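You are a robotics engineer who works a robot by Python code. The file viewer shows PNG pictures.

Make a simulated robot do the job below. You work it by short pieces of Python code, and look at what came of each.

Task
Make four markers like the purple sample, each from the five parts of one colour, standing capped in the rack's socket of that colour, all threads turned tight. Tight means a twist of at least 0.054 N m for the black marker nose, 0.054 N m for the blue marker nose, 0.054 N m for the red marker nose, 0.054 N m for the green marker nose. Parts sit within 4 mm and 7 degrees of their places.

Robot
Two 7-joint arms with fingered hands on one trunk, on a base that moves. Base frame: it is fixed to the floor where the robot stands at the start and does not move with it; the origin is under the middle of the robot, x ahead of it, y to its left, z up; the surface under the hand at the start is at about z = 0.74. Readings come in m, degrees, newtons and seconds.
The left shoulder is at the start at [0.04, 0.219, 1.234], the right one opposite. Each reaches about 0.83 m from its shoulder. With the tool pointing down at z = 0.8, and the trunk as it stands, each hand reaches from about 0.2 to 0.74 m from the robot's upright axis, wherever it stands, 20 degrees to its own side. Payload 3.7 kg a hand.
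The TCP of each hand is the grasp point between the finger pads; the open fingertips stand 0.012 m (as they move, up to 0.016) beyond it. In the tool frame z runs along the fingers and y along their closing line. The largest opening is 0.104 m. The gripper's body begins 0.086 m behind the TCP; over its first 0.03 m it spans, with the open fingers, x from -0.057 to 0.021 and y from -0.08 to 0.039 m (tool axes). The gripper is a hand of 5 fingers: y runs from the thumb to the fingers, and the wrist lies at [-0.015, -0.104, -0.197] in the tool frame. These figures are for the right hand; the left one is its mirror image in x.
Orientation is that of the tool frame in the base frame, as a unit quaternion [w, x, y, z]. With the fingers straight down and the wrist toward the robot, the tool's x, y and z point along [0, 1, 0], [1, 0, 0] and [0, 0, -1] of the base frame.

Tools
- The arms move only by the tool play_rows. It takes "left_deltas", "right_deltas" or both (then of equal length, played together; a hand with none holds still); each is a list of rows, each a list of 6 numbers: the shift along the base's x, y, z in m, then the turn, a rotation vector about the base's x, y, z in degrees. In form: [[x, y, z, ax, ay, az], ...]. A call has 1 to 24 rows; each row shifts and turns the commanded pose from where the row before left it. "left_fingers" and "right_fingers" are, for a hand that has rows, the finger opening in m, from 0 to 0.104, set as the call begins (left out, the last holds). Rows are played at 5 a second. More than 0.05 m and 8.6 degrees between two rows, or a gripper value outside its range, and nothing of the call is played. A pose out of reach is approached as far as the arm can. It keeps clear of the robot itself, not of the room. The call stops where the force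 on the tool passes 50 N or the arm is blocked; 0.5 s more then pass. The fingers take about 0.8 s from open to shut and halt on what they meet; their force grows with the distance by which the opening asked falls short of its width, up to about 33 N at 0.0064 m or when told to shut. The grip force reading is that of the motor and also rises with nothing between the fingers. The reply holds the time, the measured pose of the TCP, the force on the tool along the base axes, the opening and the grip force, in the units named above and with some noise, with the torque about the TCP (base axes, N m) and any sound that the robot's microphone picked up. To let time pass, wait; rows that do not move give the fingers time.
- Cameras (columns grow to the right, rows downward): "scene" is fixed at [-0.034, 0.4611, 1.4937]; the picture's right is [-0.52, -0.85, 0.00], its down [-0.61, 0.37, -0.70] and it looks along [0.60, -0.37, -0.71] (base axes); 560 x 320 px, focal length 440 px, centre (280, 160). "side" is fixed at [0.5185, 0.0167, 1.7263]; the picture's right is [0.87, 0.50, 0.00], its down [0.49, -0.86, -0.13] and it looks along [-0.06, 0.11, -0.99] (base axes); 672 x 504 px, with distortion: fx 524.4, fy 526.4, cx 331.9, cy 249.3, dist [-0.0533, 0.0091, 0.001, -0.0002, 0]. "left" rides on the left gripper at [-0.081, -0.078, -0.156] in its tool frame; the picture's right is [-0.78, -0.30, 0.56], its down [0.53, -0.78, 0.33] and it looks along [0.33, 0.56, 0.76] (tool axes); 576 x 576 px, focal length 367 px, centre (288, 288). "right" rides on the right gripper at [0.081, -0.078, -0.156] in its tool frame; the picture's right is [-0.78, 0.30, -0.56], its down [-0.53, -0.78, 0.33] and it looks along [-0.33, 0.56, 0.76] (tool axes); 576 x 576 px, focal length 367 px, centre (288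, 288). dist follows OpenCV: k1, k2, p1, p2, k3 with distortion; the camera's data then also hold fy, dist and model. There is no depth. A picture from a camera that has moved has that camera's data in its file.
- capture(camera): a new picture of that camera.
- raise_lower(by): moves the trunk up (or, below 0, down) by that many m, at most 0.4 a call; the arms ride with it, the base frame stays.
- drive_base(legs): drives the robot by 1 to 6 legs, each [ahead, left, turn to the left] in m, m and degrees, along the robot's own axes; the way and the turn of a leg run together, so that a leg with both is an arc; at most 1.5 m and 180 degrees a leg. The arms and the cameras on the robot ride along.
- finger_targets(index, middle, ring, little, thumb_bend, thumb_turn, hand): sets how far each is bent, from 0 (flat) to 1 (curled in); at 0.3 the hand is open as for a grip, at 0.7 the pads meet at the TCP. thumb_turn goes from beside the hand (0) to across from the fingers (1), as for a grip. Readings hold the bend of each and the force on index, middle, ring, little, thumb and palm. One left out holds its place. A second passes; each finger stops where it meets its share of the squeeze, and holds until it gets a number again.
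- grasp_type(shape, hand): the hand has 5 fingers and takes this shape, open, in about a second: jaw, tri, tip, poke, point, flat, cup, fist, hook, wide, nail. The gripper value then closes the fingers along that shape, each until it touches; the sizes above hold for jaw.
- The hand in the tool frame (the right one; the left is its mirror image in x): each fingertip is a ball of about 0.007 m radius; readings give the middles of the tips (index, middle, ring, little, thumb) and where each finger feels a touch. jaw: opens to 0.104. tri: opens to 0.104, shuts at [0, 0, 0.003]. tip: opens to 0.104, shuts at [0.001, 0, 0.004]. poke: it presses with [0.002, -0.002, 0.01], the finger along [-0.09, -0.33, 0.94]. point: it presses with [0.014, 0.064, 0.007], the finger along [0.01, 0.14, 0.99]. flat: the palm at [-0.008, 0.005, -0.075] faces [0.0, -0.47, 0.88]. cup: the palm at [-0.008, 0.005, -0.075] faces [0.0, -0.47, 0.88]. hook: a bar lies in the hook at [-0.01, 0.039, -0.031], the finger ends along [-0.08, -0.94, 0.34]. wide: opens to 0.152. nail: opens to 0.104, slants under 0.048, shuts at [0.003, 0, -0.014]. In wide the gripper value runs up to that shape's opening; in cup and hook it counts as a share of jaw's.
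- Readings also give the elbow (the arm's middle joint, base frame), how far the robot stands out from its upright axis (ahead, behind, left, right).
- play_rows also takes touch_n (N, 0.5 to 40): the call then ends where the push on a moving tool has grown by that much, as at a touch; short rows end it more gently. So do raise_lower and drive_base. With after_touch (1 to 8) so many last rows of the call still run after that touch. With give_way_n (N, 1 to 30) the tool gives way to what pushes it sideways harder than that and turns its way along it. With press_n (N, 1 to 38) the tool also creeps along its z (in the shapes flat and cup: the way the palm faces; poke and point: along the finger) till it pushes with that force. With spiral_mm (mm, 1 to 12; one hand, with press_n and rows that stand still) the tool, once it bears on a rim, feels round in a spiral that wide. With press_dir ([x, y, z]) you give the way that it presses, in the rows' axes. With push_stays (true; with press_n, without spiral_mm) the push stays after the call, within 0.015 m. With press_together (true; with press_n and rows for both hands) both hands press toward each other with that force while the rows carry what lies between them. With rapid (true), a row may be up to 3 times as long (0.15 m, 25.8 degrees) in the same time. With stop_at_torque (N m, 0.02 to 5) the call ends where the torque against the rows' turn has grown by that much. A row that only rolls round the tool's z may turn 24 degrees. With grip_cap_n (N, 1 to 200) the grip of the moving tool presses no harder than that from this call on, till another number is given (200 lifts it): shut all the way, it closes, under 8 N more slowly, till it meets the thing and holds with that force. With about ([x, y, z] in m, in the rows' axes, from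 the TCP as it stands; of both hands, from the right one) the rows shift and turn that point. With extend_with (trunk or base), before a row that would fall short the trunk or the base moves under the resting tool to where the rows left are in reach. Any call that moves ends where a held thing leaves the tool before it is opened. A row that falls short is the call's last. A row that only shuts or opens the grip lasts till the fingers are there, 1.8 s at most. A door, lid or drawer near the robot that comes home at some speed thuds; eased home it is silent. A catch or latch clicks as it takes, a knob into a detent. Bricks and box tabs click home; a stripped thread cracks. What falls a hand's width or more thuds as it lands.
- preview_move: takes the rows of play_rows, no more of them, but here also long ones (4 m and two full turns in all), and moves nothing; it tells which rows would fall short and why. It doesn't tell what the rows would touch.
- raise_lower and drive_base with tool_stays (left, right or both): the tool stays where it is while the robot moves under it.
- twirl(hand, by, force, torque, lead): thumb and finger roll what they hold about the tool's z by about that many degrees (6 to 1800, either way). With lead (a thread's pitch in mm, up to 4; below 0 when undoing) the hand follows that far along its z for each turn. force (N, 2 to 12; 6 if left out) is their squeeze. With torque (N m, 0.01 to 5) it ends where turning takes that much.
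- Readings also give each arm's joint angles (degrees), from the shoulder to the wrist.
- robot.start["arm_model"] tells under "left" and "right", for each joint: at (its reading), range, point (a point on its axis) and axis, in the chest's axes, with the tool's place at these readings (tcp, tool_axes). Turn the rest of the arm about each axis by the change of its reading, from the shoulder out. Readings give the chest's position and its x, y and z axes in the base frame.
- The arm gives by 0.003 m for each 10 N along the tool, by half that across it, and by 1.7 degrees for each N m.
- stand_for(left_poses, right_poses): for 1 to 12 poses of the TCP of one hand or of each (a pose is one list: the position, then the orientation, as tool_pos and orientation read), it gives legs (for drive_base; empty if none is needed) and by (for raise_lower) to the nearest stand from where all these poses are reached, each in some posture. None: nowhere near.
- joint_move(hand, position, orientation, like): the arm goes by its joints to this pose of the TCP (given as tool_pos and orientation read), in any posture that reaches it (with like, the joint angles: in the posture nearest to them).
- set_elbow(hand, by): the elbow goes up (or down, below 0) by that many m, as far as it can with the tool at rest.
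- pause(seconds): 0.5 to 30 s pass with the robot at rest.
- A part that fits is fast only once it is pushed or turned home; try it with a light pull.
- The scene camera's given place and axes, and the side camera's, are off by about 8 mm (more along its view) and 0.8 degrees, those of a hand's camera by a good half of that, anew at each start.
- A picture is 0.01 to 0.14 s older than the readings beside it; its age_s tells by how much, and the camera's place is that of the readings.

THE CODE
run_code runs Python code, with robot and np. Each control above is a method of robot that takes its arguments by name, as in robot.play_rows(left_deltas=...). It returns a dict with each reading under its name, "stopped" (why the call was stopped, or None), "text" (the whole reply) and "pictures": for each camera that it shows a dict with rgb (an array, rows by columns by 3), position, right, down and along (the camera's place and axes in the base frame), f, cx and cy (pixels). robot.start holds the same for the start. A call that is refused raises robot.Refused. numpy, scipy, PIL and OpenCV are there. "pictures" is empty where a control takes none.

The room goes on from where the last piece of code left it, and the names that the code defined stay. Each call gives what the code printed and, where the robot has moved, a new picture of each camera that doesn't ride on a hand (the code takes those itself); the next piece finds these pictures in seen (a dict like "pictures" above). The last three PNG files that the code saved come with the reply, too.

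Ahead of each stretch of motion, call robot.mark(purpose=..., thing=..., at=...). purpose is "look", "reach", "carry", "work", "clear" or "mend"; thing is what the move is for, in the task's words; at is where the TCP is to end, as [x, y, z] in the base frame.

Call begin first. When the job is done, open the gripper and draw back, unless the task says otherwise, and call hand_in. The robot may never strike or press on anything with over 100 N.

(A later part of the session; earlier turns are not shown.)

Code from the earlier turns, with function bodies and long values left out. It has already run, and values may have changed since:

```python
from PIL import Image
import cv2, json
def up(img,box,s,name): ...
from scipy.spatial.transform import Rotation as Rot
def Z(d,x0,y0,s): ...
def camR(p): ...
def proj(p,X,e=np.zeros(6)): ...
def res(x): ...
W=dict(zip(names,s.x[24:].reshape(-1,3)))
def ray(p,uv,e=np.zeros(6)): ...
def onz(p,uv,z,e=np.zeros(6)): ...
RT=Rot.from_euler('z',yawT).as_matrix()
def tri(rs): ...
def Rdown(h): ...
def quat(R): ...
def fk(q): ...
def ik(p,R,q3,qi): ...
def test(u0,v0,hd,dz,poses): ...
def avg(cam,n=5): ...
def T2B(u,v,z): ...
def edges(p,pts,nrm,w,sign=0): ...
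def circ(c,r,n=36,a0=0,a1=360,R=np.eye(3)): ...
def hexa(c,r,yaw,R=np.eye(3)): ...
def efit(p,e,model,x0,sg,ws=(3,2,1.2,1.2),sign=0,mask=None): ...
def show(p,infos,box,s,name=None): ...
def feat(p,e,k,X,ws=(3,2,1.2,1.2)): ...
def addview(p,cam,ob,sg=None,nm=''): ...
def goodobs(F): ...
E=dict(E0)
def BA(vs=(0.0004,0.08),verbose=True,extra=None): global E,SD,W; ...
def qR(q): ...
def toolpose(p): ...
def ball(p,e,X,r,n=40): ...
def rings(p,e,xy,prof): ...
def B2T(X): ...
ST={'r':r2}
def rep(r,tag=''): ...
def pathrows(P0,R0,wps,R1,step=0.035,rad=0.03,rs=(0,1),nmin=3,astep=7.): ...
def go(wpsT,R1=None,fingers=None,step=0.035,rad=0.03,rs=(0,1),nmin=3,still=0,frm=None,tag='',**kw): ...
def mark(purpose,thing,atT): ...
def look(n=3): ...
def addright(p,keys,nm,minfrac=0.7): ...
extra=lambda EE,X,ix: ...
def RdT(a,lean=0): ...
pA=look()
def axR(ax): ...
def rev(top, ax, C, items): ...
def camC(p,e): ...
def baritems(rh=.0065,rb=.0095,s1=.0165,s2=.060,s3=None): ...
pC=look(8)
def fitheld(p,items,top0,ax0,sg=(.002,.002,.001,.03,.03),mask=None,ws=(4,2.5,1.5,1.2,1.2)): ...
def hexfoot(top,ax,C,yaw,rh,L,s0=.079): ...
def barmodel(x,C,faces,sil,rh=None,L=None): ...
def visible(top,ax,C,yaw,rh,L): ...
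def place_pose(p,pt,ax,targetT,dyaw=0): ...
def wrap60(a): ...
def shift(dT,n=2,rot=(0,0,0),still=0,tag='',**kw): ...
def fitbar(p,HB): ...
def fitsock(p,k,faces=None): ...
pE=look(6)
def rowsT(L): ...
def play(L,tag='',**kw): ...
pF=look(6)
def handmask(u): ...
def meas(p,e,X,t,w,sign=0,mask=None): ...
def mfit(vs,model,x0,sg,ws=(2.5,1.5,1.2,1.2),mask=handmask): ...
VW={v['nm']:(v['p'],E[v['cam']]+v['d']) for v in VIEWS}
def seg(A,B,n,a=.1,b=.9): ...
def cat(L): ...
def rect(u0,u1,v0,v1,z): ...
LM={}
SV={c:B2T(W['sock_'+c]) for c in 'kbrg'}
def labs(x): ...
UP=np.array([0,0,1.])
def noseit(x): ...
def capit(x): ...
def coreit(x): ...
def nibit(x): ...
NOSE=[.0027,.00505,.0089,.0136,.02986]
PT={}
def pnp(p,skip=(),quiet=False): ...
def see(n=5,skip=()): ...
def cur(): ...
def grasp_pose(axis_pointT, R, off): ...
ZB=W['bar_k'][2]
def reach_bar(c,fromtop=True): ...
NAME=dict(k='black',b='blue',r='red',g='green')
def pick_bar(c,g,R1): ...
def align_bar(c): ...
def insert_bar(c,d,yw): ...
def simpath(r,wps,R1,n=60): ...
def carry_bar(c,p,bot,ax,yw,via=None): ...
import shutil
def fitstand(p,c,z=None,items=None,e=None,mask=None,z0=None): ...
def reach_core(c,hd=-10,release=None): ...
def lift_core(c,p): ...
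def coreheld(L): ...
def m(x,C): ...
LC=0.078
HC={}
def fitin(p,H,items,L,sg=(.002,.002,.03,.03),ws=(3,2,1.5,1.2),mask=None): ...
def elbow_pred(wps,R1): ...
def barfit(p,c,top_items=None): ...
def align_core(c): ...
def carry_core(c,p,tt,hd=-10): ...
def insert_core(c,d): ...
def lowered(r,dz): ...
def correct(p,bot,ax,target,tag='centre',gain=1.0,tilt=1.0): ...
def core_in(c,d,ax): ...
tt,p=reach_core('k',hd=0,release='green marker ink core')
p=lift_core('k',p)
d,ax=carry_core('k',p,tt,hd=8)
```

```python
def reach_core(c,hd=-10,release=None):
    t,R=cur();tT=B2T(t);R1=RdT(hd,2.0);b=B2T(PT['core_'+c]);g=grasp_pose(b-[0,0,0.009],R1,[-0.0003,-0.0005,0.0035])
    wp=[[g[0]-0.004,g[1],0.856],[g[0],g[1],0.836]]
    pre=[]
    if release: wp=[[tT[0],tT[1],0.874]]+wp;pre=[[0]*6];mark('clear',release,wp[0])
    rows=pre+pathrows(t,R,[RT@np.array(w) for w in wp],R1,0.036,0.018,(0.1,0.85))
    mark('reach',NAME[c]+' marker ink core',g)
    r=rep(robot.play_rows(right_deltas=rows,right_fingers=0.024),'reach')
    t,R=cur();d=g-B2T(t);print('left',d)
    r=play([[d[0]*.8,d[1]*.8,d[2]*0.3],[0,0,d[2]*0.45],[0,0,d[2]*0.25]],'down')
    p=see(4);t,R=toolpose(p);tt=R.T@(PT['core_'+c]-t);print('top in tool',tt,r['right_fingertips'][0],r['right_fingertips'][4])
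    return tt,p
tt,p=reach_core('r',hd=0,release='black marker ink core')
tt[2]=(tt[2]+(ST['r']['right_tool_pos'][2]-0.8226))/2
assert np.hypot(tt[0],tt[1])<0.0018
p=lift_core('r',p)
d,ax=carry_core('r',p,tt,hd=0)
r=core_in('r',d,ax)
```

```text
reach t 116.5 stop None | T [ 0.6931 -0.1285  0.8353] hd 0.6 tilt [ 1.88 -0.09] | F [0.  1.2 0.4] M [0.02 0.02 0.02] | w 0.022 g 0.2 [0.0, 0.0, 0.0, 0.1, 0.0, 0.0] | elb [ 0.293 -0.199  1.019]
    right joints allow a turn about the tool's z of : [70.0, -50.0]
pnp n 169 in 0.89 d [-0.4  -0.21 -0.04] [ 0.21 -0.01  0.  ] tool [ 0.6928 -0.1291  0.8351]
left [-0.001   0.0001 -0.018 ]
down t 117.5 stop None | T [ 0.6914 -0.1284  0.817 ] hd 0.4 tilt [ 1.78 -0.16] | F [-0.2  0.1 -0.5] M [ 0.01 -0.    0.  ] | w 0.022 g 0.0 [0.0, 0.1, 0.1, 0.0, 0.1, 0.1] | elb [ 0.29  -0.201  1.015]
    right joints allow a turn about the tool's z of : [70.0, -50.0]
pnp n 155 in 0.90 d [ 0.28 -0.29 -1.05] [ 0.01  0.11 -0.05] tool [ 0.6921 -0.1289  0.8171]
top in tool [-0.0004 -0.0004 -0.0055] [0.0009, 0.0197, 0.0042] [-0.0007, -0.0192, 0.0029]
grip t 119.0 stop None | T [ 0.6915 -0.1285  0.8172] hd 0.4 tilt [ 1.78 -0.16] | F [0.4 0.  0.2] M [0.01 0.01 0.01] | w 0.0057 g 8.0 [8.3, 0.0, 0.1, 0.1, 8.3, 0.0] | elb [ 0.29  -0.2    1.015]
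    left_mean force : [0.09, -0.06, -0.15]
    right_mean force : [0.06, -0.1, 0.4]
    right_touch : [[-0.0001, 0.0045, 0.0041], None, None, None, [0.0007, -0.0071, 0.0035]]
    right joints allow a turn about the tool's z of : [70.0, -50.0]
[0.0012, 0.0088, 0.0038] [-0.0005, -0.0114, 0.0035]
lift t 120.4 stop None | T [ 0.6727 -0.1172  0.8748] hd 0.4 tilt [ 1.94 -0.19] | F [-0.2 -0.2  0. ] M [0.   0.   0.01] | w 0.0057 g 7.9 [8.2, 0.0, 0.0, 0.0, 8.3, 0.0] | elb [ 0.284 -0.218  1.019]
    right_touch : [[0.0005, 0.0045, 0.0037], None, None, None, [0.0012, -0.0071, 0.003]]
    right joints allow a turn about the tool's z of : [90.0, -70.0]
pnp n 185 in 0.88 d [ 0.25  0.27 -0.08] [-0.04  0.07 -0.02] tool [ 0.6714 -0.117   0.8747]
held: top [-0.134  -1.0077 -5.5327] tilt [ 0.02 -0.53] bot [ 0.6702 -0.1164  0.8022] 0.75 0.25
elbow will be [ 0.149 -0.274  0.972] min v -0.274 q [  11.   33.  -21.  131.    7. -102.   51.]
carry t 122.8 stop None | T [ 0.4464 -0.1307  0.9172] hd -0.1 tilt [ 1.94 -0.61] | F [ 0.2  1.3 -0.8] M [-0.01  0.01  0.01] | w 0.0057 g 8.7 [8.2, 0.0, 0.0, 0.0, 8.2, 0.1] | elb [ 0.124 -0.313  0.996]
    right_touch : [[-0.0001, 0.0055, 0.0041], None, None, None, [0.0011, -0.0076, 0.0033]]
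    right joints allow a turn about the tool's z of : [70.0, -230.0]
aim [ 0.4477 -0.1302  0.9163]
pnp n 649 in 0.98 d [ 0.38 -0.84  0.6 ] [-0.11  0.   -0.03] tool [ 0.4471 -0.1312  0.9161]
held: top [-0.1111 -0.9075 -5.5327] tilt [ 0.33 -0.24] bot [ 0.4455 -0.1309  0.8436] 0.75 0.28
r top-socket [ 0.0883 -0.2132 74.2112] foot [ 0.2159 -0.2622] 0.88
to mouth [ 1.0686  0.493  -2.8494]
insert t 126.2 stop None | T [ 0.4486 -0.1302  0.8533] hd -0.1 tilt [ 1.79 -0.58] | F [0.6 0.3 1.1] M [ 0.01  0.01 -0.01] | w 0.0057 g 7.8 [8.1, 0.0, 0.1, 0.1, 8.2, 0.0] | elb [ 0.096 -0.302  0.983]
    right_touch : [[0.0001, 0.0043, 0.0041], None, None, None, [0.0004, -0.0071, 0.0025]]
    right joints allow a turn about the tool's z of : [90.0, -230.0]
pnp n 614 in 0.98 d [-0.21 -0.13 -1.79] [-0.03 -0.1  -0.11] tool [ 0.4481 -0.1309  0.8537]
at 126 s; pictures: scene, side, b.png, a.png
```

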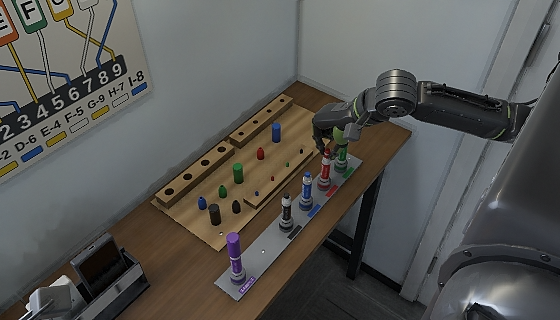

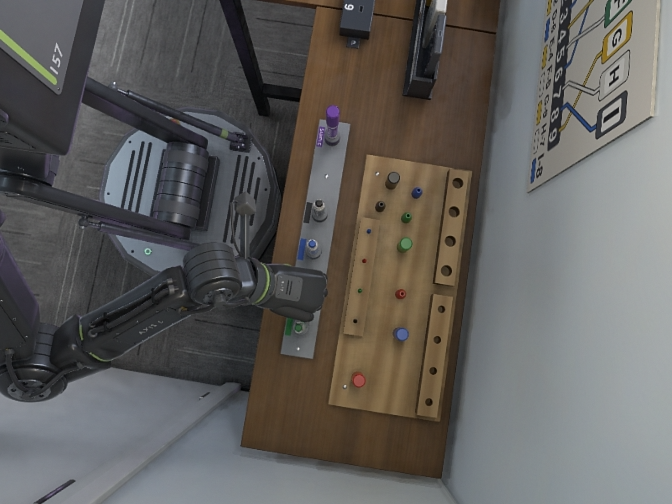

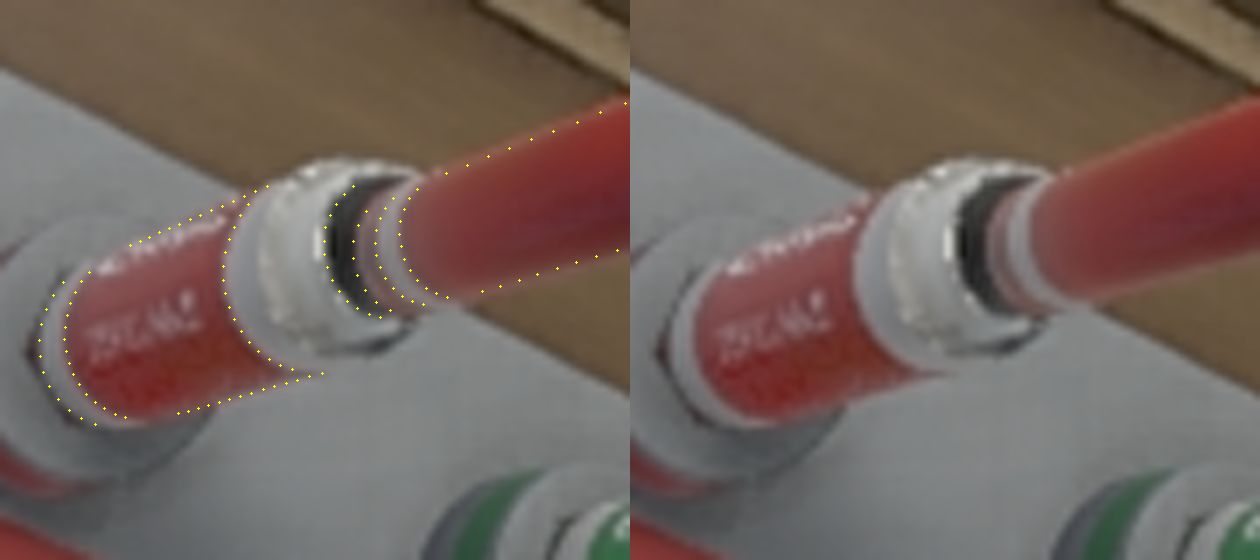

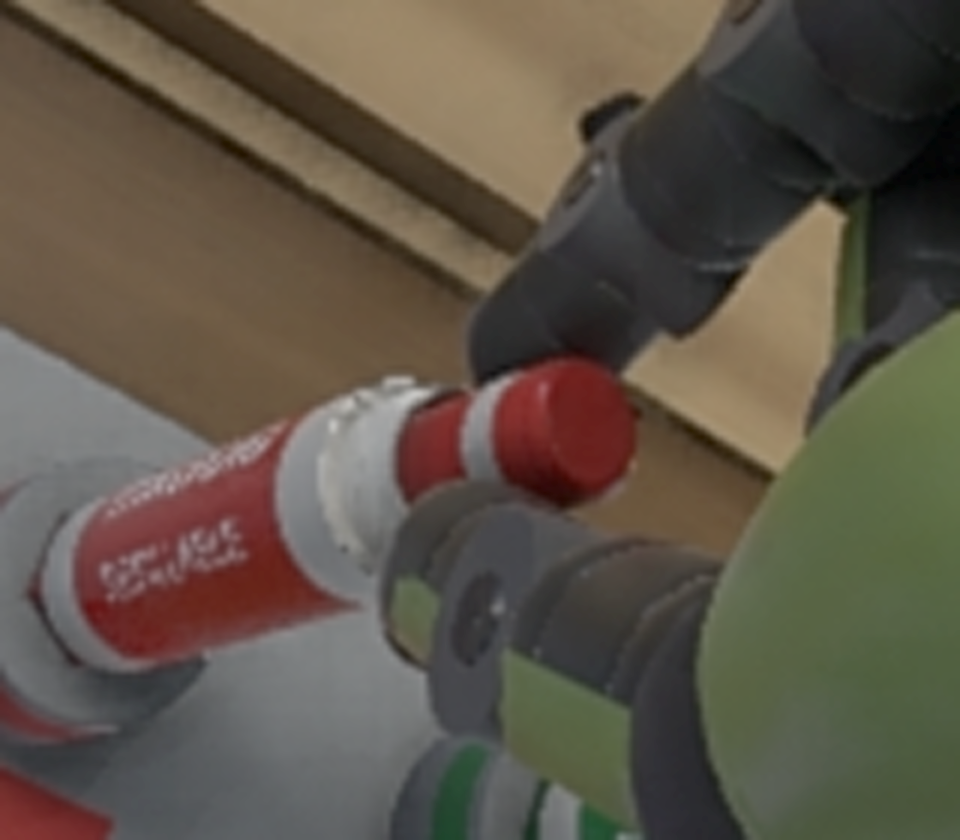

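```python
ims=[]
for q in (pE,pF,pC):
    im=cv2.resize(q['rgb'][328:384,266:322],None,fx=9,fy=9,interpolation=cv2.INTER_CUBIC).astype(float)
    im=np.clip((im-im.mean())*2.2+128,0,255).astype(np.uint8);ims.append(im)
Image.fromarray(np.hstack(ims)).save('a.png')
e=VW['A'][1]
x,inf=efit(pA,e,lambda x:rev(np.array([x[0],x[1],ZB]),UP,camC(pA,e),[('c',.0065,0,-180,180,30),('c',.0095,.0165,-60,65,16)]),W['bar_r'][:2],[.001,.001])
show(pA,rings(pA,e,x,[(.0075,ZB),(.0075,ZB-.008),(.0095,ZB-.009)]),(266,325,326,385),16,'b.png');
```

```text
at 126 s; pictures: a.png, b.png
```

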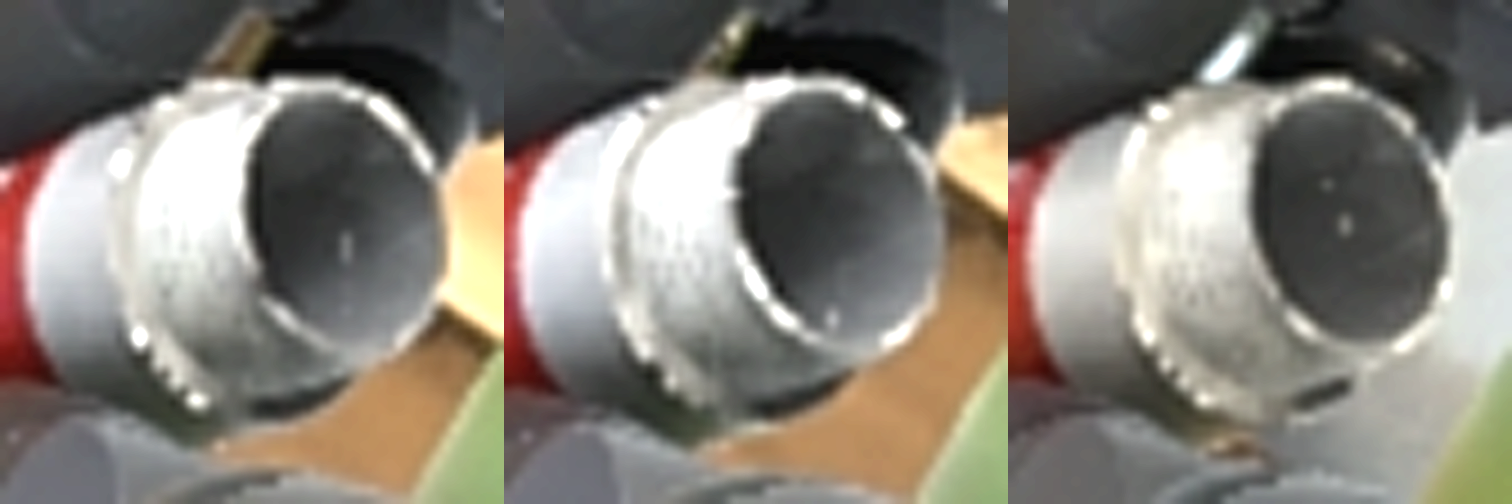

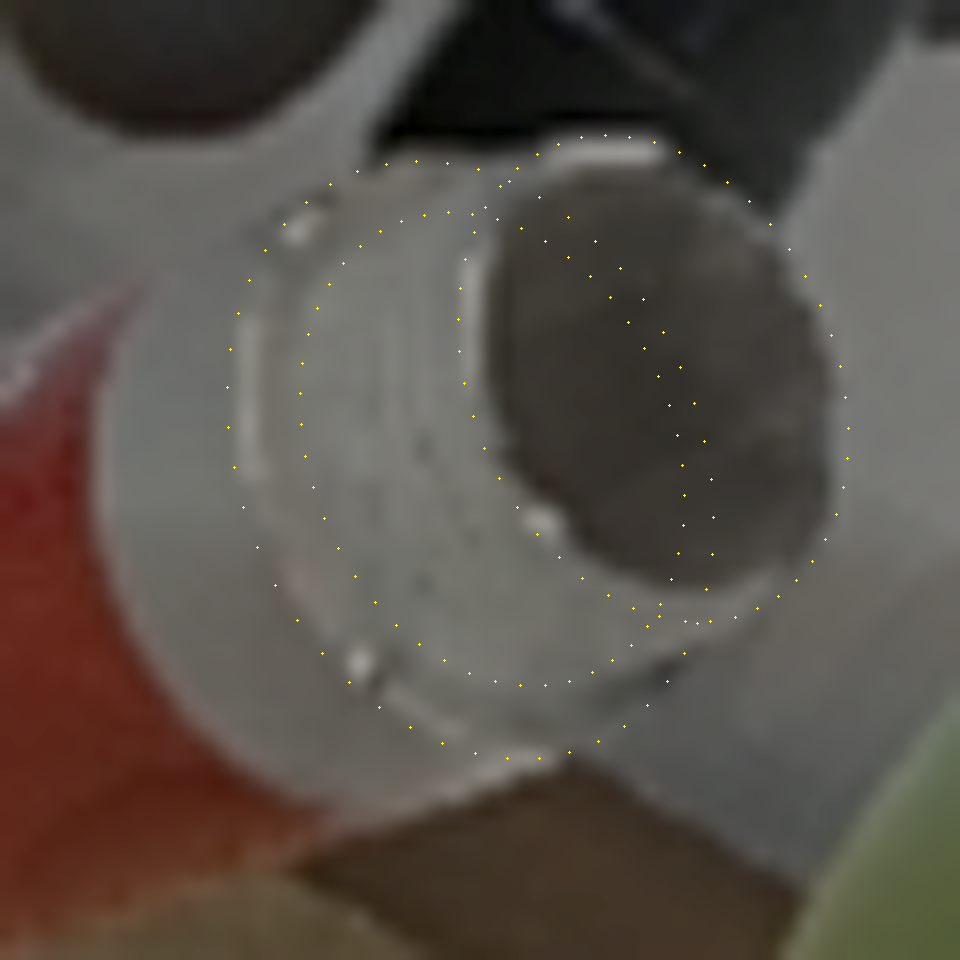

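```python
ZN=0.7748;LN=0.02986;ZS=ZB-0.008
def reach_nose(c,hd=0,release=None,zup=0.874,open_=0.032):
    t,R=cur();tT=B2T(t);R1=RdT(hd,0);b=B2T(PT['nose_'+c]);g=grasp_pose([b[0],b[1],0.7448+0.0108],R1,[-0.0002,-0.0005,0.0035])
    dr=(g-tT)[:2];dr/=np.linalg.norm(dr)
    wp=[[*(tT[:2]+dr*0.06),zup],[*(g[:2]-dr*0.004),0.822],[g[0],g[1],0.79]]
    pre=[]
    if release: wp=[[tT[0],tT[1],zup]]+wp;pre=[[0]*6];mark('clear',release,wp[0])
    rows=pre+pathrows(t,R,[RT@np.array(w) for w in wp],R1,0.034,0.02,(0.12,0.8))
    mark('reach',NAME[c]+' marker nose',g)
    r=rep(robot.play_rows(right_deltas=rows,right_fingers=open_),'reach')
    t,R=cur();d=g-B2T(t);print('left',d)
    r=play([[d[0]*.8,d[1]*.8,d[2]*0.3],[0,0,d[2]*0.35],[0,0,d[2]*0.23],[0,0,d[2]*0.12]],'down')
    p=see(4);t,R=toolpose(p);tt=R.T@(PT['nose_'+c]-t);print('top in tool',tt,r['right_fingertips'][0],r['right_fingertips'][4])
    bs=[ball(p,E['right'],t+R@np.array(r['right_fingertips'][i]),0.007) for i in (0,4)]+[proj(p,rev(PT['nose_'+c],UP,camC(p,E['right']),noseit(NOSE))[0],E['right'])]
    show(p,bs,(220,290,350,430),7,'a.png');return tt,p
tt,p=reach_nose('r',0,'red marker ink core')
sc=avg('scene',5);up(sc['rgb'],(230,100,370,240),7,'b.png')
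```

```text
reach t 129.4 stop None | T [ 0.6186 -0.1125  0.7887] hd 0.2 tilt [ 0.13 -0.19] | F [-0.2  0.7 -0.3] M [ 0.03 -0.04  0.01] | w 0.0316 g 0.1 [0.1, 0.1, 0.0, 0.0, 0.1, 0.0] | elb [ 0.233 -0.221  0.984]
    right joints allow a turn about the tool's z of : [100.0, -80.0]
pnp n 248 in 0.74 d [ 0.07 -0.14  0.97] [0.07 0.04 0.05] tool [ 0.619  -0.1134  0.7896]
left [-0.0013 -0.0001 -0.0305]
down t 130.5 stop None | T [ 0.6177 -0.112   0.7586] hd 0.2 tilt [ 0.13 -0.19] | F [-0.   0.2  0. ] M [-0.02 -0.02  0.02] | w 0.0316 g 0.0 [0.0, 0.1, 0.0, 0.0, 0.0, 0.0] | elb [ 0.235 -0.216  0.975]
    right joints allow a turn about the tool's z of : [90.0, -70.0]
pnp n 198 in 0.75 d [-0.54  0.02  1.09] [-0.01  0.06  0.02] tool [ 0.6176 -0.113   0.7591]
top in tool [-0.0007 -0.0004 -0.0157] [0.0001, 0.023, 0.004] [0.0005, -0.0241, 0.0024]
at 131 s; pictures: scene, side, a.png, b.png
```

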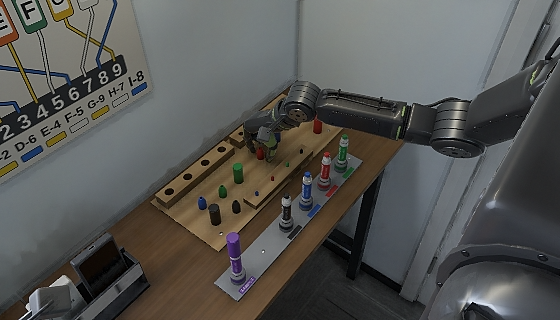

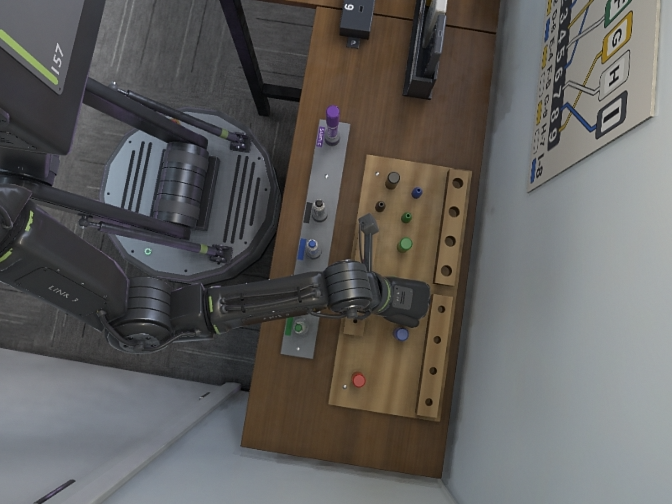

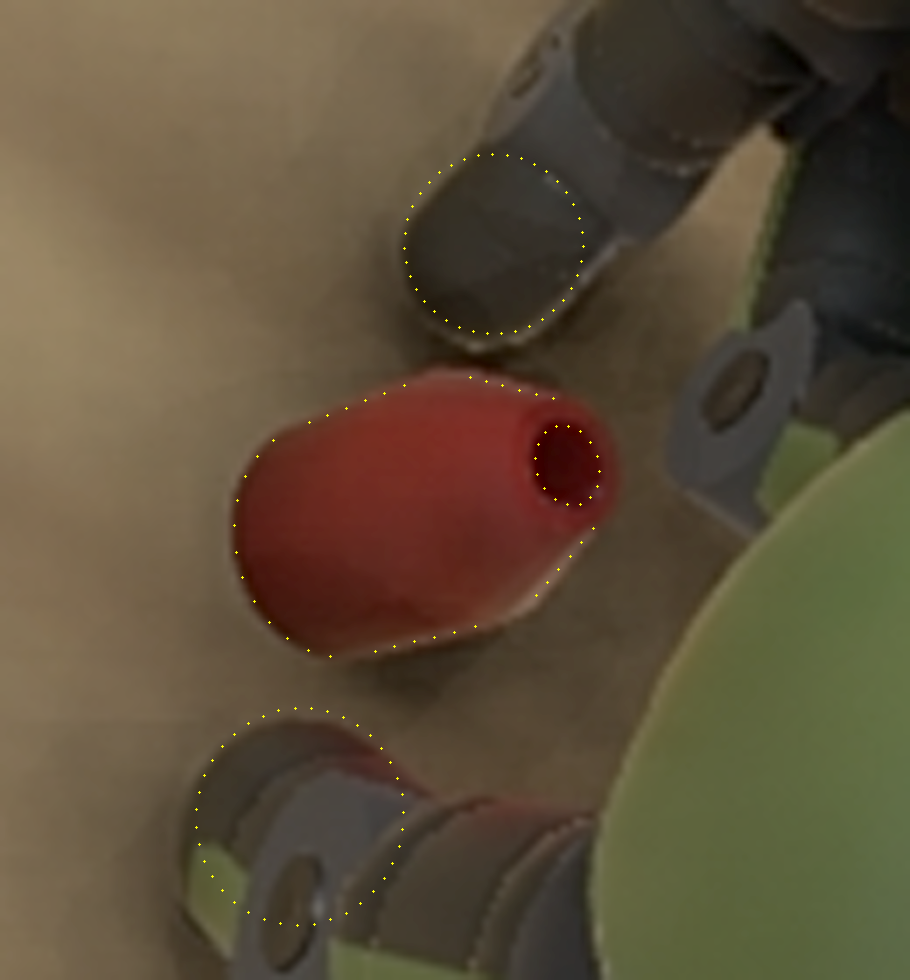

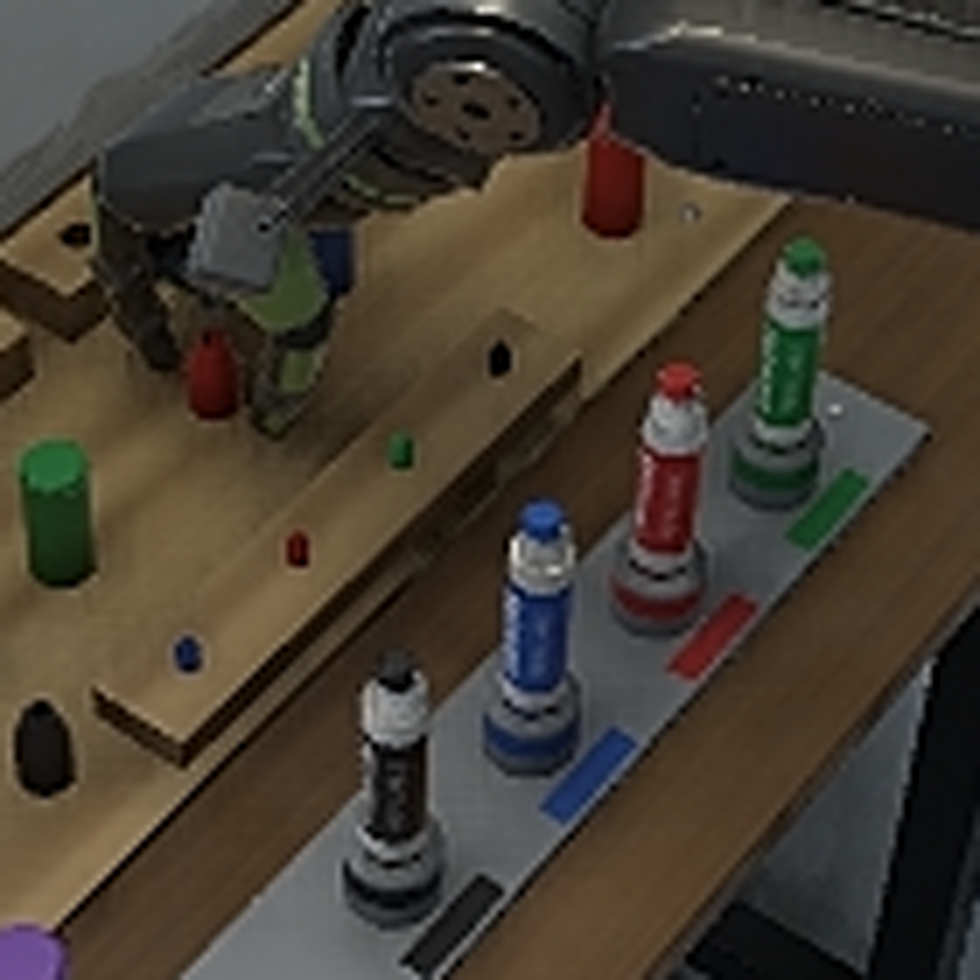

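```python
HN={}
NH=[('c',.00275,0,-180,180,20),('s',.00505,0.002,.0089,.0126,(1,-1),8),('s',.0089,.0146,.0089,.0278,(-1,),8),('c',.0089,LN,-75,45,18)]
def align_nose(c):
    p=see(6);bot,ax,inf=fitin(p,HN,NH,LN,sg=(.001,.001,.03,.03),ws=(2,1.5,1.2))
    top,inf2=barfit(p,c,[('c',.0095,.0165,-60,65,16),('c',.0095,.0614,-60,65,16),('c',.0095,.0697,-60,65,12),('s',.0095,.02,.0095,.058,(1,-1),14)]);d=B2T(top-bot);print('to neck',d*1e3)
    bx=(225,315,330,415)
    Image.fromarray(np.hstack([show(p,[inf,inf2],bx,6),show(p,[],bx,6)])).save('a.png');return d,ax
def carry_nose(c,tt,hd=0,zc=0.876):
    r=rep(robot.play_rows(right_deltas=[[0]*6]*2,right_fingers=0.0,grip_cap_n=8),'grip');print(r['right_fingertips'][0],r['right_fingertips'][4])
    assert 0.009<r['right_gripper_width']<0.02
    del LM['nose_'+c];p=see(4);t,R=toolpose(p);HN.update(top=np.array([0,-0.001,tt[2]]),ax=R.T@UP)
    bot,ax,inf=fitin(p,HN,NH,LN,ws=(3,2,1.5,1.2));show(p,[inf],(220,290,350,430),5,'b.png')
    assert np.hypot(*ax[:2])<0.1
    Rt=RT.T@R;h0=np.degrees(np.arctan2(Rt[1,1],Rt[0,1]))
    P1,R1=place_pose(p,bot,(ax+UP)/2,[SV[c][0],SV[c][1],ZB+0.009],hd-h0);tT=B2T(t);dr=(tT-P1)[:2];dr/=np.linalg.norm(dr)
    mark('carry',NAME[c]+' marker nose',P1-[0,0,0.013])
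    wp=[[tT[0],tT[1],0.822],[*(P1[:2]+dr*0.05),zc],[*(P1[:2]+dr*0.004),zc],P1]
    assert elbow_pred(wp,R1)>-0.345
    r=go(wp,R1,rad=0.035,step=0.03,frm=(t,R),rs=(0.15,0.9),tag='carry');print('aim',P1)
    return align_nose(c)
d,ax=carry_nose('r',tt)
```

```text
grip t 132.2 stop None | T [ 0.6178 -0.1121  0.7589] hd 0.0 tilt [ 0.13 -0.19] | F [-0.9 -0.3 -0.1] M [-0.03 -0.01  0.02] | w 0.0118 g 8.1 [7.8, 0.0, 0.0, 0.1, 7.8, 0.0] | elb [ 0.235 -0.216  0.975]
    left_mean force : [0.0, -0.32, -0.2]
    right_mean force : [0.08, 0.01, -0.02]
    right_touch : [[0.0004, 0.0071, 0.0042], None, None, None, [-0.0005, -0.0108, 0.003]]
    right joints allow a turn about the tool's z of : [90.0, -70.0]
[0.0009, 0.0106, 0.0045] [0.0, -0.017, 0.0035]
pnp n 195 in 0.74 d [-0.63  0.03  1.04] [0.   0.07 0.02] tool [ 0.6177 -0.113   0.7595]
held: top [ -0.745   -2.4405 -15.6566] tilt [ 0.35 -0.05] bot [ 0.615  -0.1136  0.7452] 0.89 0.3
elbow will be [ 0.123 -0.259  0.957] min v -0.259 q [  5.  30. -20. 125.   3. -93.  49.]
carry t 135.3 stop None | T [ 0.448  -0.1292  0.8638] hd 0.0 tilt [ 0.13 -0.19] | F [-0.6  0.4  0.7] M [-0.02 -0.    0.04] | w 0.0117 g 8.0 [7.8, 0.1, 0.0, 0.0, 7.8, 0.0] | elb [ 0.109 -0.308  0.988]
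    right_touch : [[0.0003, 0.0072, 0.0039], None, None, None, [0.0001, -0.0109, 0.0029]]
    right joints allow a turn about the tool's z of : [80.0, -230.0]
aim [ 0.4491 -0.1296  0.864 ]
pnp n 573 in 0.98 d [0.62 0.19 0.05] [-0.02 -0.01  0.04] tool [ 0.4488 -0.1298  0.865 ]
held: top [ -0.5394  -2.3064 -15.6566] tilt [ 1.04 -0.08] bot [ 0.446  -0.1302  0.8508] 0.66 0.29
r top-socket [ 0.0769 -0.0896 74.2112] foot [0.2211 0.0022] 0.93
to neck [  0.6392  -0.0883 -10.0743]
at 135 s; pictures: scene, side, b.png, a.png
```

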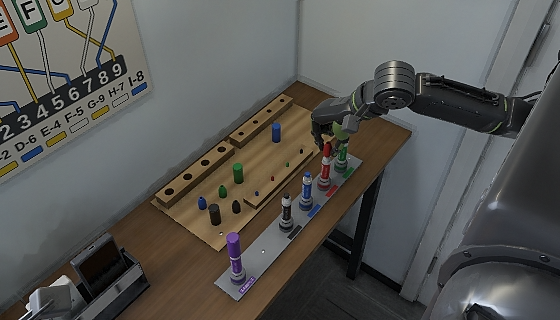

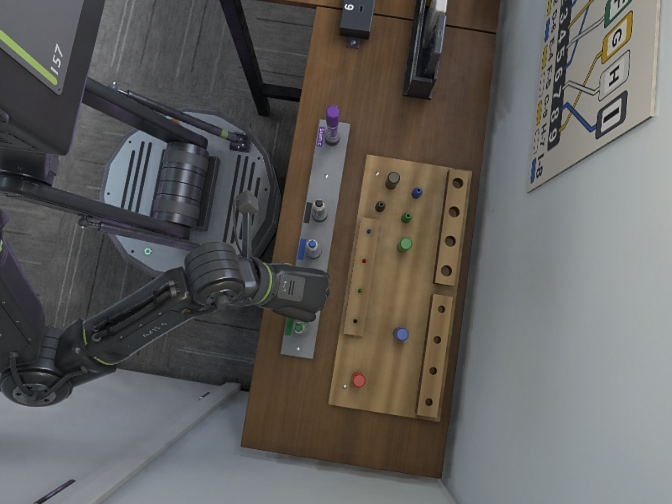

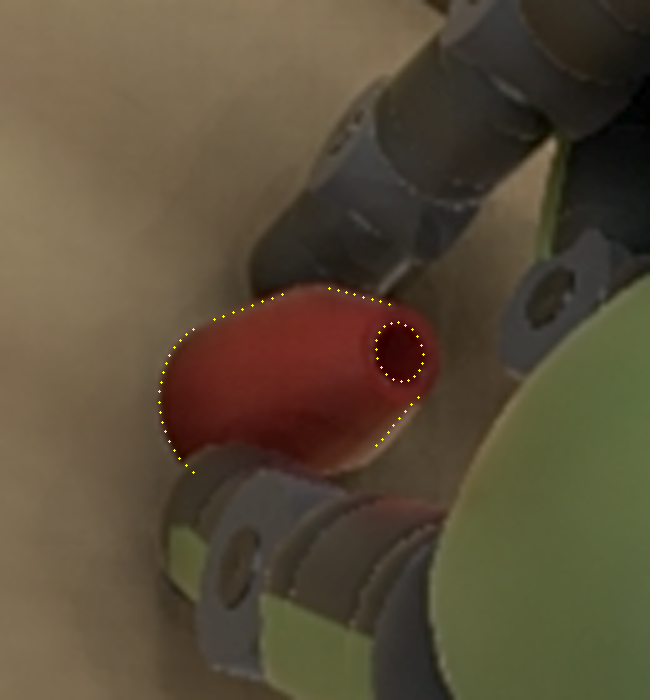

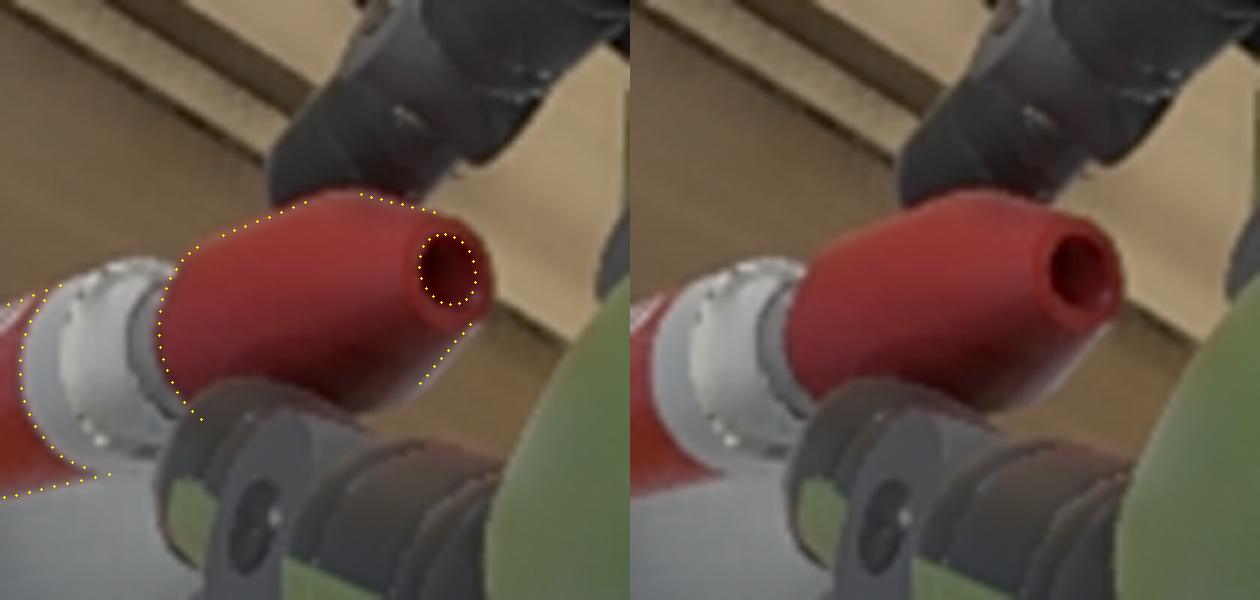

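```python
def seat_nose(c,d):
    r=play([[d[0],d[1],-0.002],[0,0,(d[2]+0.004)/2],[0,0,(d[2]+0.004)/2]]+[[0,0,-0.0015]]*7,'seat',touch_n=2)
    return align_nose(c)
d,ax=seat_nose('r',d)
```

```text
seat t 137.5 stop stopped in row 8 (right hand): the force on the tool changed by as much as was asked; the commanded pose now lies on the row's line, as far along as the tool got | T [ 0.4493 -0.128   0.851 ] hd 0.1 tilt [ 0.16 -0.03] | F [1.1 0.  0.6] M [-0.   -0.03  0.03] | w 0.0127 g 7.9 [8.4, 0.0, 0.1, 0.1, 8.3, 0.1] | elb [ 0.106 -0.301  0.984]
    right_touch : [[0.0013, 0.0079, 0.0045], None, None, None, [0.0005, -0.0106, 0.0028]]
    right joints allow a turn about the tool's z of : [90.0, -230.0]
    stopped in row 8 (right hand) : the force on the tool changed by as much as was asked; the commanded pose now lies on the row's line, as far along as the tool got
pnp n 563 in 0.98 d [ 0.34 -0.51  0.09] [-0.   -0.04  0.11] tool [ 0.4491 -0.1289  0.8516]
held: top [  0.2531  -1.5069 -15.6566] tilt [1.25 0.91] bot [ 0.4469 -0.1291  0.8374] 0.77 0.24
r top-socket [ 0.5203  1.1534 74.2111] foot [0.0052 0.2007] 0.9
to neck [ 0.1312 -0.0152  3.3242]
at 137 s; pictures: scene, side, a.png
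```

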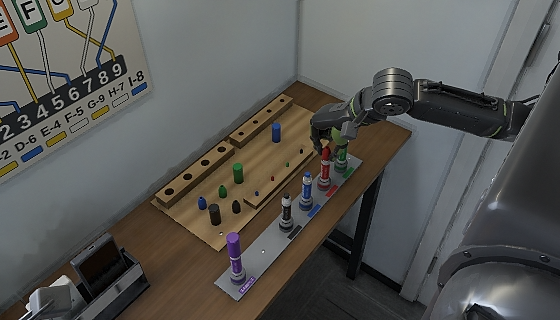

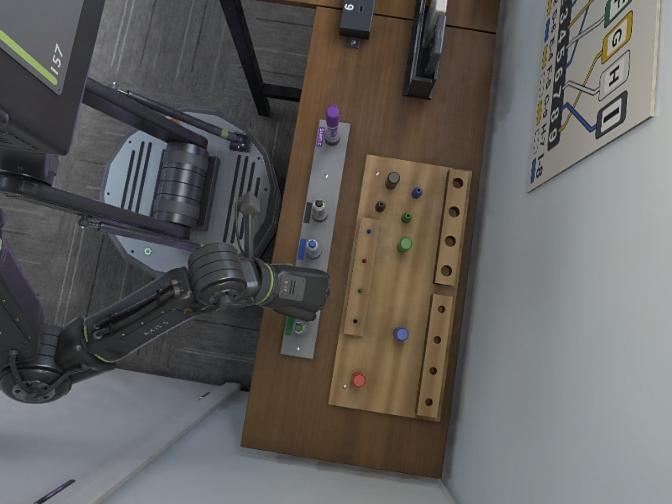

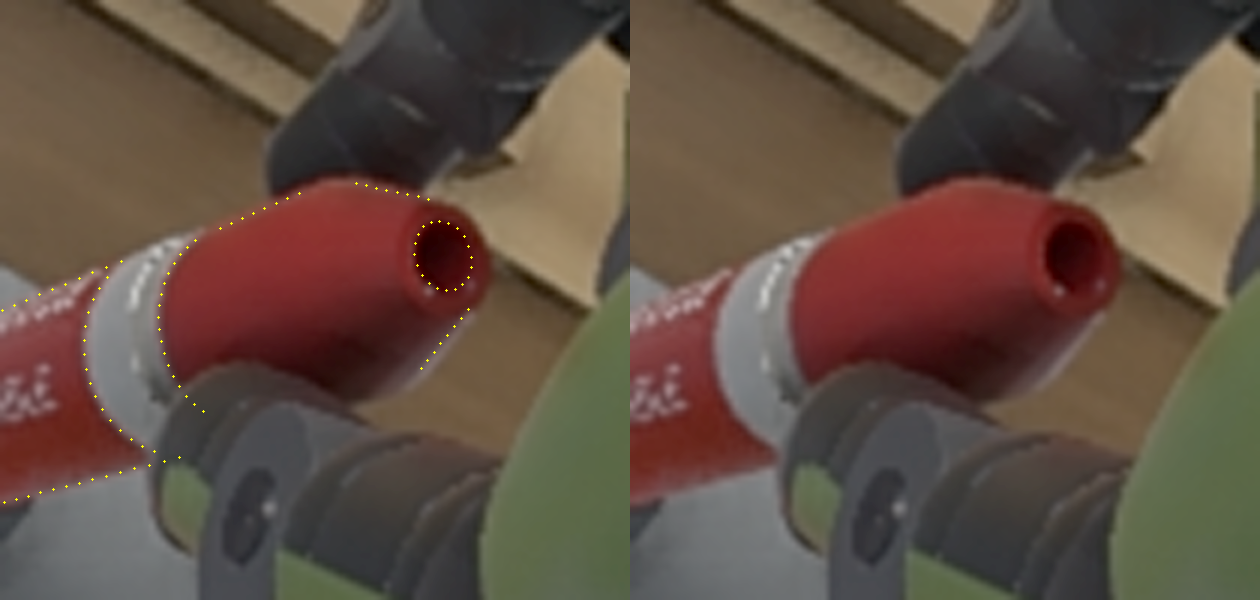

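```python
def nosegap(p,c,z0=None,name='a.png',mask=None):
    # barrel and nose as one upright stack; returns the gap between nose and shoulder
    C=camC(p,E['right']);sk=W['sock_'+c]
    bi=[('c',.0095,.0165,-60,40,16),('c',.0095,.0614,-60,65,16),('c',.0095,.0697,-60,65,12),('s',.0095,.02,.0095,.058,(-1,),14),('s',.0095,.035,.0095,.058,(1,),10)]
    def m(x):
        top=np.array([x[0],x[1],ZB]);ax=top-np.array([x[2],x[3],sk[2]-.01]);ax/=np.linalg.norm(ax)
        return cat([rev(top,ax,C,bi),rev(top+ax*(LN-0.008+x[4]),ax,C,NH[:1]+[('s',.00505,0.002,.0089,.0126,(-1,),8)]+NH[2:])])
    best=None
    for g0 in ([z0] if z0 is not None else [0,0.002,0.004]):
        x,inf=efit(p,E['right'],m,[*sk[:2],*sk[:2],g0],[.002,.002,.0003,.0003,.002],ws=(4,2.5,1.5,1.2),mask=mask)
        if best is None or inf['frac']>best[1]['frac']: best=(x,inf)
    x,inf=best;print(c,'gap mm %.2f'%(x[4]*1e3),'top off',B2T([x[0]-sk[0],x[1]-sk[1],0])[:2]*1e3,round(inf['frac'],2))
    u=proj(p,np.array([x[0],x[1],ZB]),E['right'])[0];bx=(u[0]-50,u[1]-55,u[0]+55,u[1]+45)
    if name: Image.fromarray(np.hstack([show(p,[inf],bx,6),show(p,[],bx,6)])).save(name)
    return x
nosegap(ST['p'],'r',name=None)
mark('work','red marker nose',B2T(cur()[0])-[0,0,0.0046])
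r=rep(robot.twirl(hand='right',by=360,force=6,torque=0.08,lead=1.5),'twirl');print(r['right_fingertips'][0],r['right_fingertips'][4])
p=see(5);nosegap(p,'r');
```

```text
r gap mm 4.69 top off [0.6115 1.2181] 0.85
twirl t 156.1 stop None | T [ 0.4491 -0.129   0.8497] hd 0.0 tilt [ 0.13 -0.19] | F [-0.8  0.4  0. ] M [0.   0.01 0.  ] | w 0.0156 g 0.0 [0.0, 0.0, 0.0, 0.0, 0.0, 0.0] | elb [ 0.106 -0.3    0.984]
    fingers rolled : 363.0
    strokes : 9
[0.0076, 0.0157, 0.0038] [-0.0057, -0.018, 0.003]
pnp n 565 in 0.98 d [ 0.72 -1.49  1.63] [ 0.03 -0.01  0.01] tool [ 0.4494 -0.1292  0.8499]
r gap mm 2.71 top off [0.6029 0.2531] 0.82
at 156 s; pictures: scene, side, a.png
```

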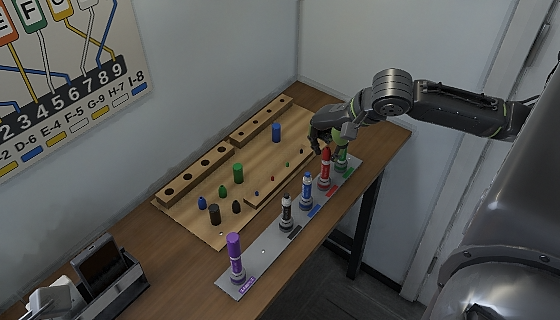

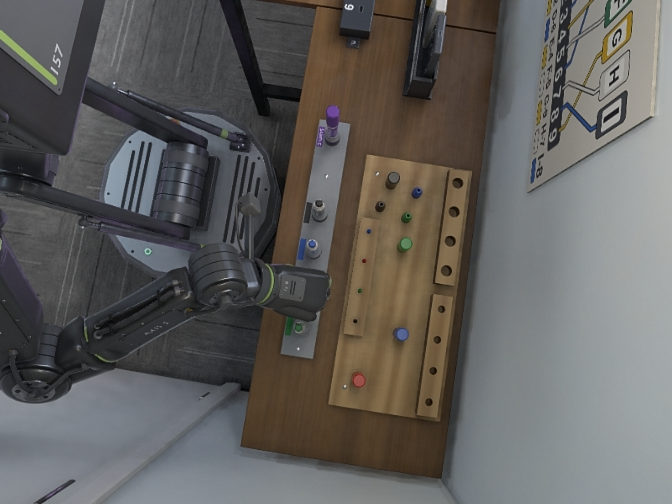

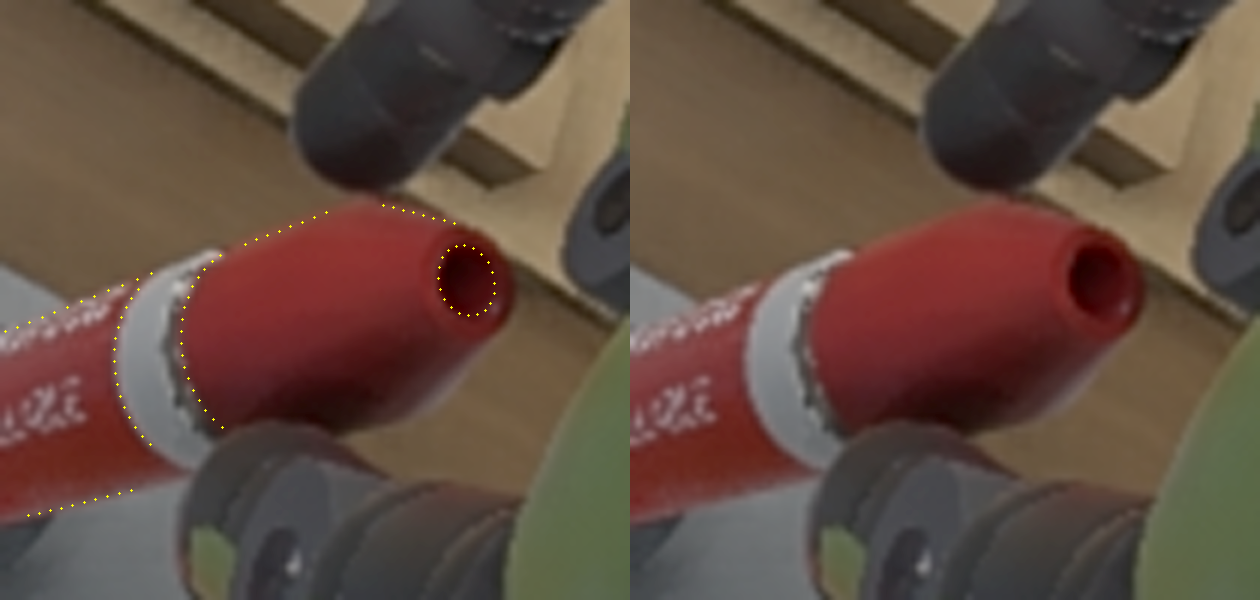

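```python
r=rep(robot.twirl(hand='right',by=900,force=6,torque=0.08,lead=2.0),'twirl');print(r['right_fingertips'][0],r['right_fingertips'][4]);print(r['text'][-600:])
p=see(5);nosegap(p,'r');
```

```text
twirl t 208.1 stop None | T [ 0.449  -0.1291  0.8447] hd 0.0 tilt [ 0.06 -0.09] | F [-0.1  0.3 -0.3] M [0.   0.01 0.04] | w 0.0203 g 0.1 [0.0, 0.0, 0.1, 0.1, 0.0, 0.1] | elb [ 0.103 -0.302  0.978]
    left_mean force : [-0.13, 0.08, -0.16]
    right_mean force : [-0.18, -0.07, 0.08]
    fingers rolled : 900.0
    strokes : 25
[0.0068, 0.0155, 0.0042] [-0.0066, -0.0178, 0.003]
er forces: [0.0, 0.0, 0.1, 0.1, 0.0, 0.1]
right_fingertips: [[0.0068, 0.0155, 0.0042], [-0.0085, -0.0034, -0.0505], [-0.0255, -0.0074, -0.0592], [-0.0361, -0.0077, -0.0646], [-0.0066, -0.0178, 0.003]]
right_joint angles: [0.8, 38.8, -19.3, 122.7, 16.5, -74.5, 35.8]
right_elbow: [0.205, -0.245, 0.9781]
trunk travel left (down, up): [-0.471, 0.001]
robot x, y, heading: [-0.0079, 0.1119, 22.0]
stands out: [0.51, 0.289, 0.525, 0.489]
chest position: [-0.0059, 0.1156, 1.2336]
chest axes: [[0.9275, 0.3739, -0.0011], [-0.3739, 0.9275, -0.0005], [0.0008, 0.0009, 1.0]]
fingers rolled: 900.0
strokes: 25
pnp n 563 in 0.97 d [ 1.06 -0.61  0.19] [-0.04 -0.03  0.  ] tool [ 0.4492 -0.1292  0.8453]
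r gap mm 0.20 top off [ 0.1046 -0.0365] 0.87
at 208 s; pictures: scene, side, a.png
```

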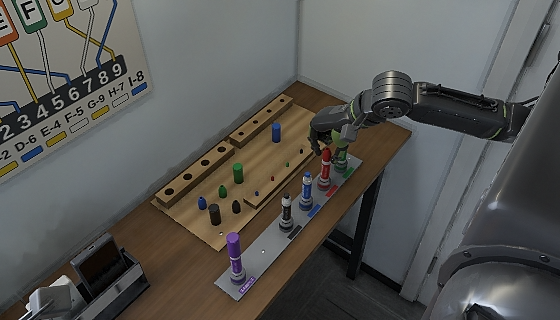

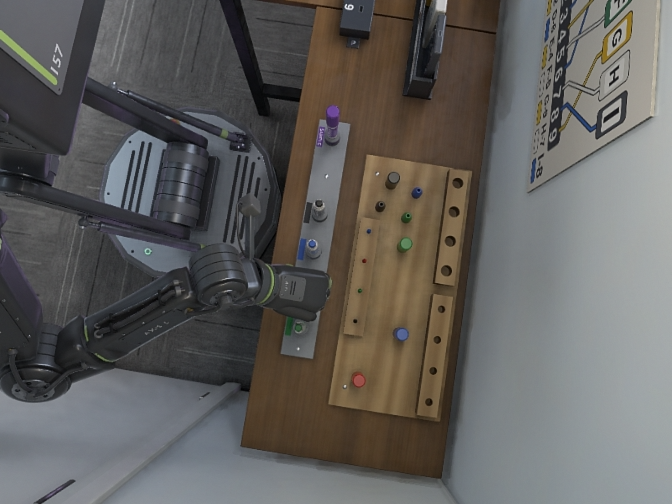

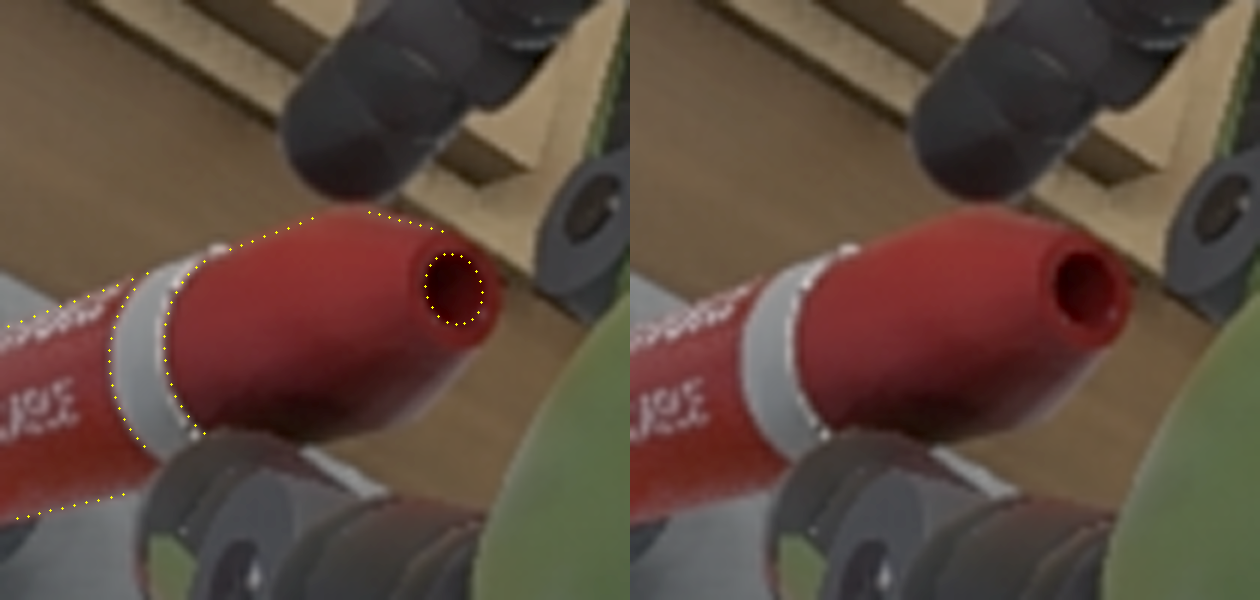

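```python
r=rep(robot.twirl(hand='right',by=120,force=10,torque=0.08,lead=1.0),'twirl');print(r['right_fingertips'][0],r['right_fingertips'][4]);print(r['text'][-200:])
p=see(5);nosegap(p,'r',z0=0.0002);
```

```text
twirl t 221.4 stop None | T [ 0.448  -0.1288  0.8433] hd 0.0 tilt [ 0.06 -0.09] | F [ 0.8  0.4 -0.4] M [ 0.05 -0.02 -0.01] | w 0.0222 g 0.0 [0.1, 0.1, 0.0, 0.1, 0.0, 0.0] | elb [ 0.102 -0.302  0.978]
    left_mean force : [0.19, -0.16, 0.05]
    right_mean force : [0.06, -0.05, 0.42]
    fingers rolled : 117.0
    strokes : 5
[0.0057, 0.0167, 0.0046] [-0.0056, -0.017, 0.0031]
s out: [0.51, 0.289, 0.525, 0.489]
chest position: [-0.0059, 0.1156, 1.2336]
chest axes: [[0.9275, 0.3739, -0.0011], [-0.3739, 0.9275, -0.0005], [0.0008, 0.0009, 1.0]]
fingers rolled: 117.0
strokes: 5
pnp n 564 in 0.98 d [ 1.05 -0.46  0.85] [ 0.03 -0.03 -0.09] tool [ 0.4493 -0.1292  0.8446]
r gap mm 0.38 top off [0.4296 0.0804] 0.87
at 222 s; pictures: scene, side, a.png
```

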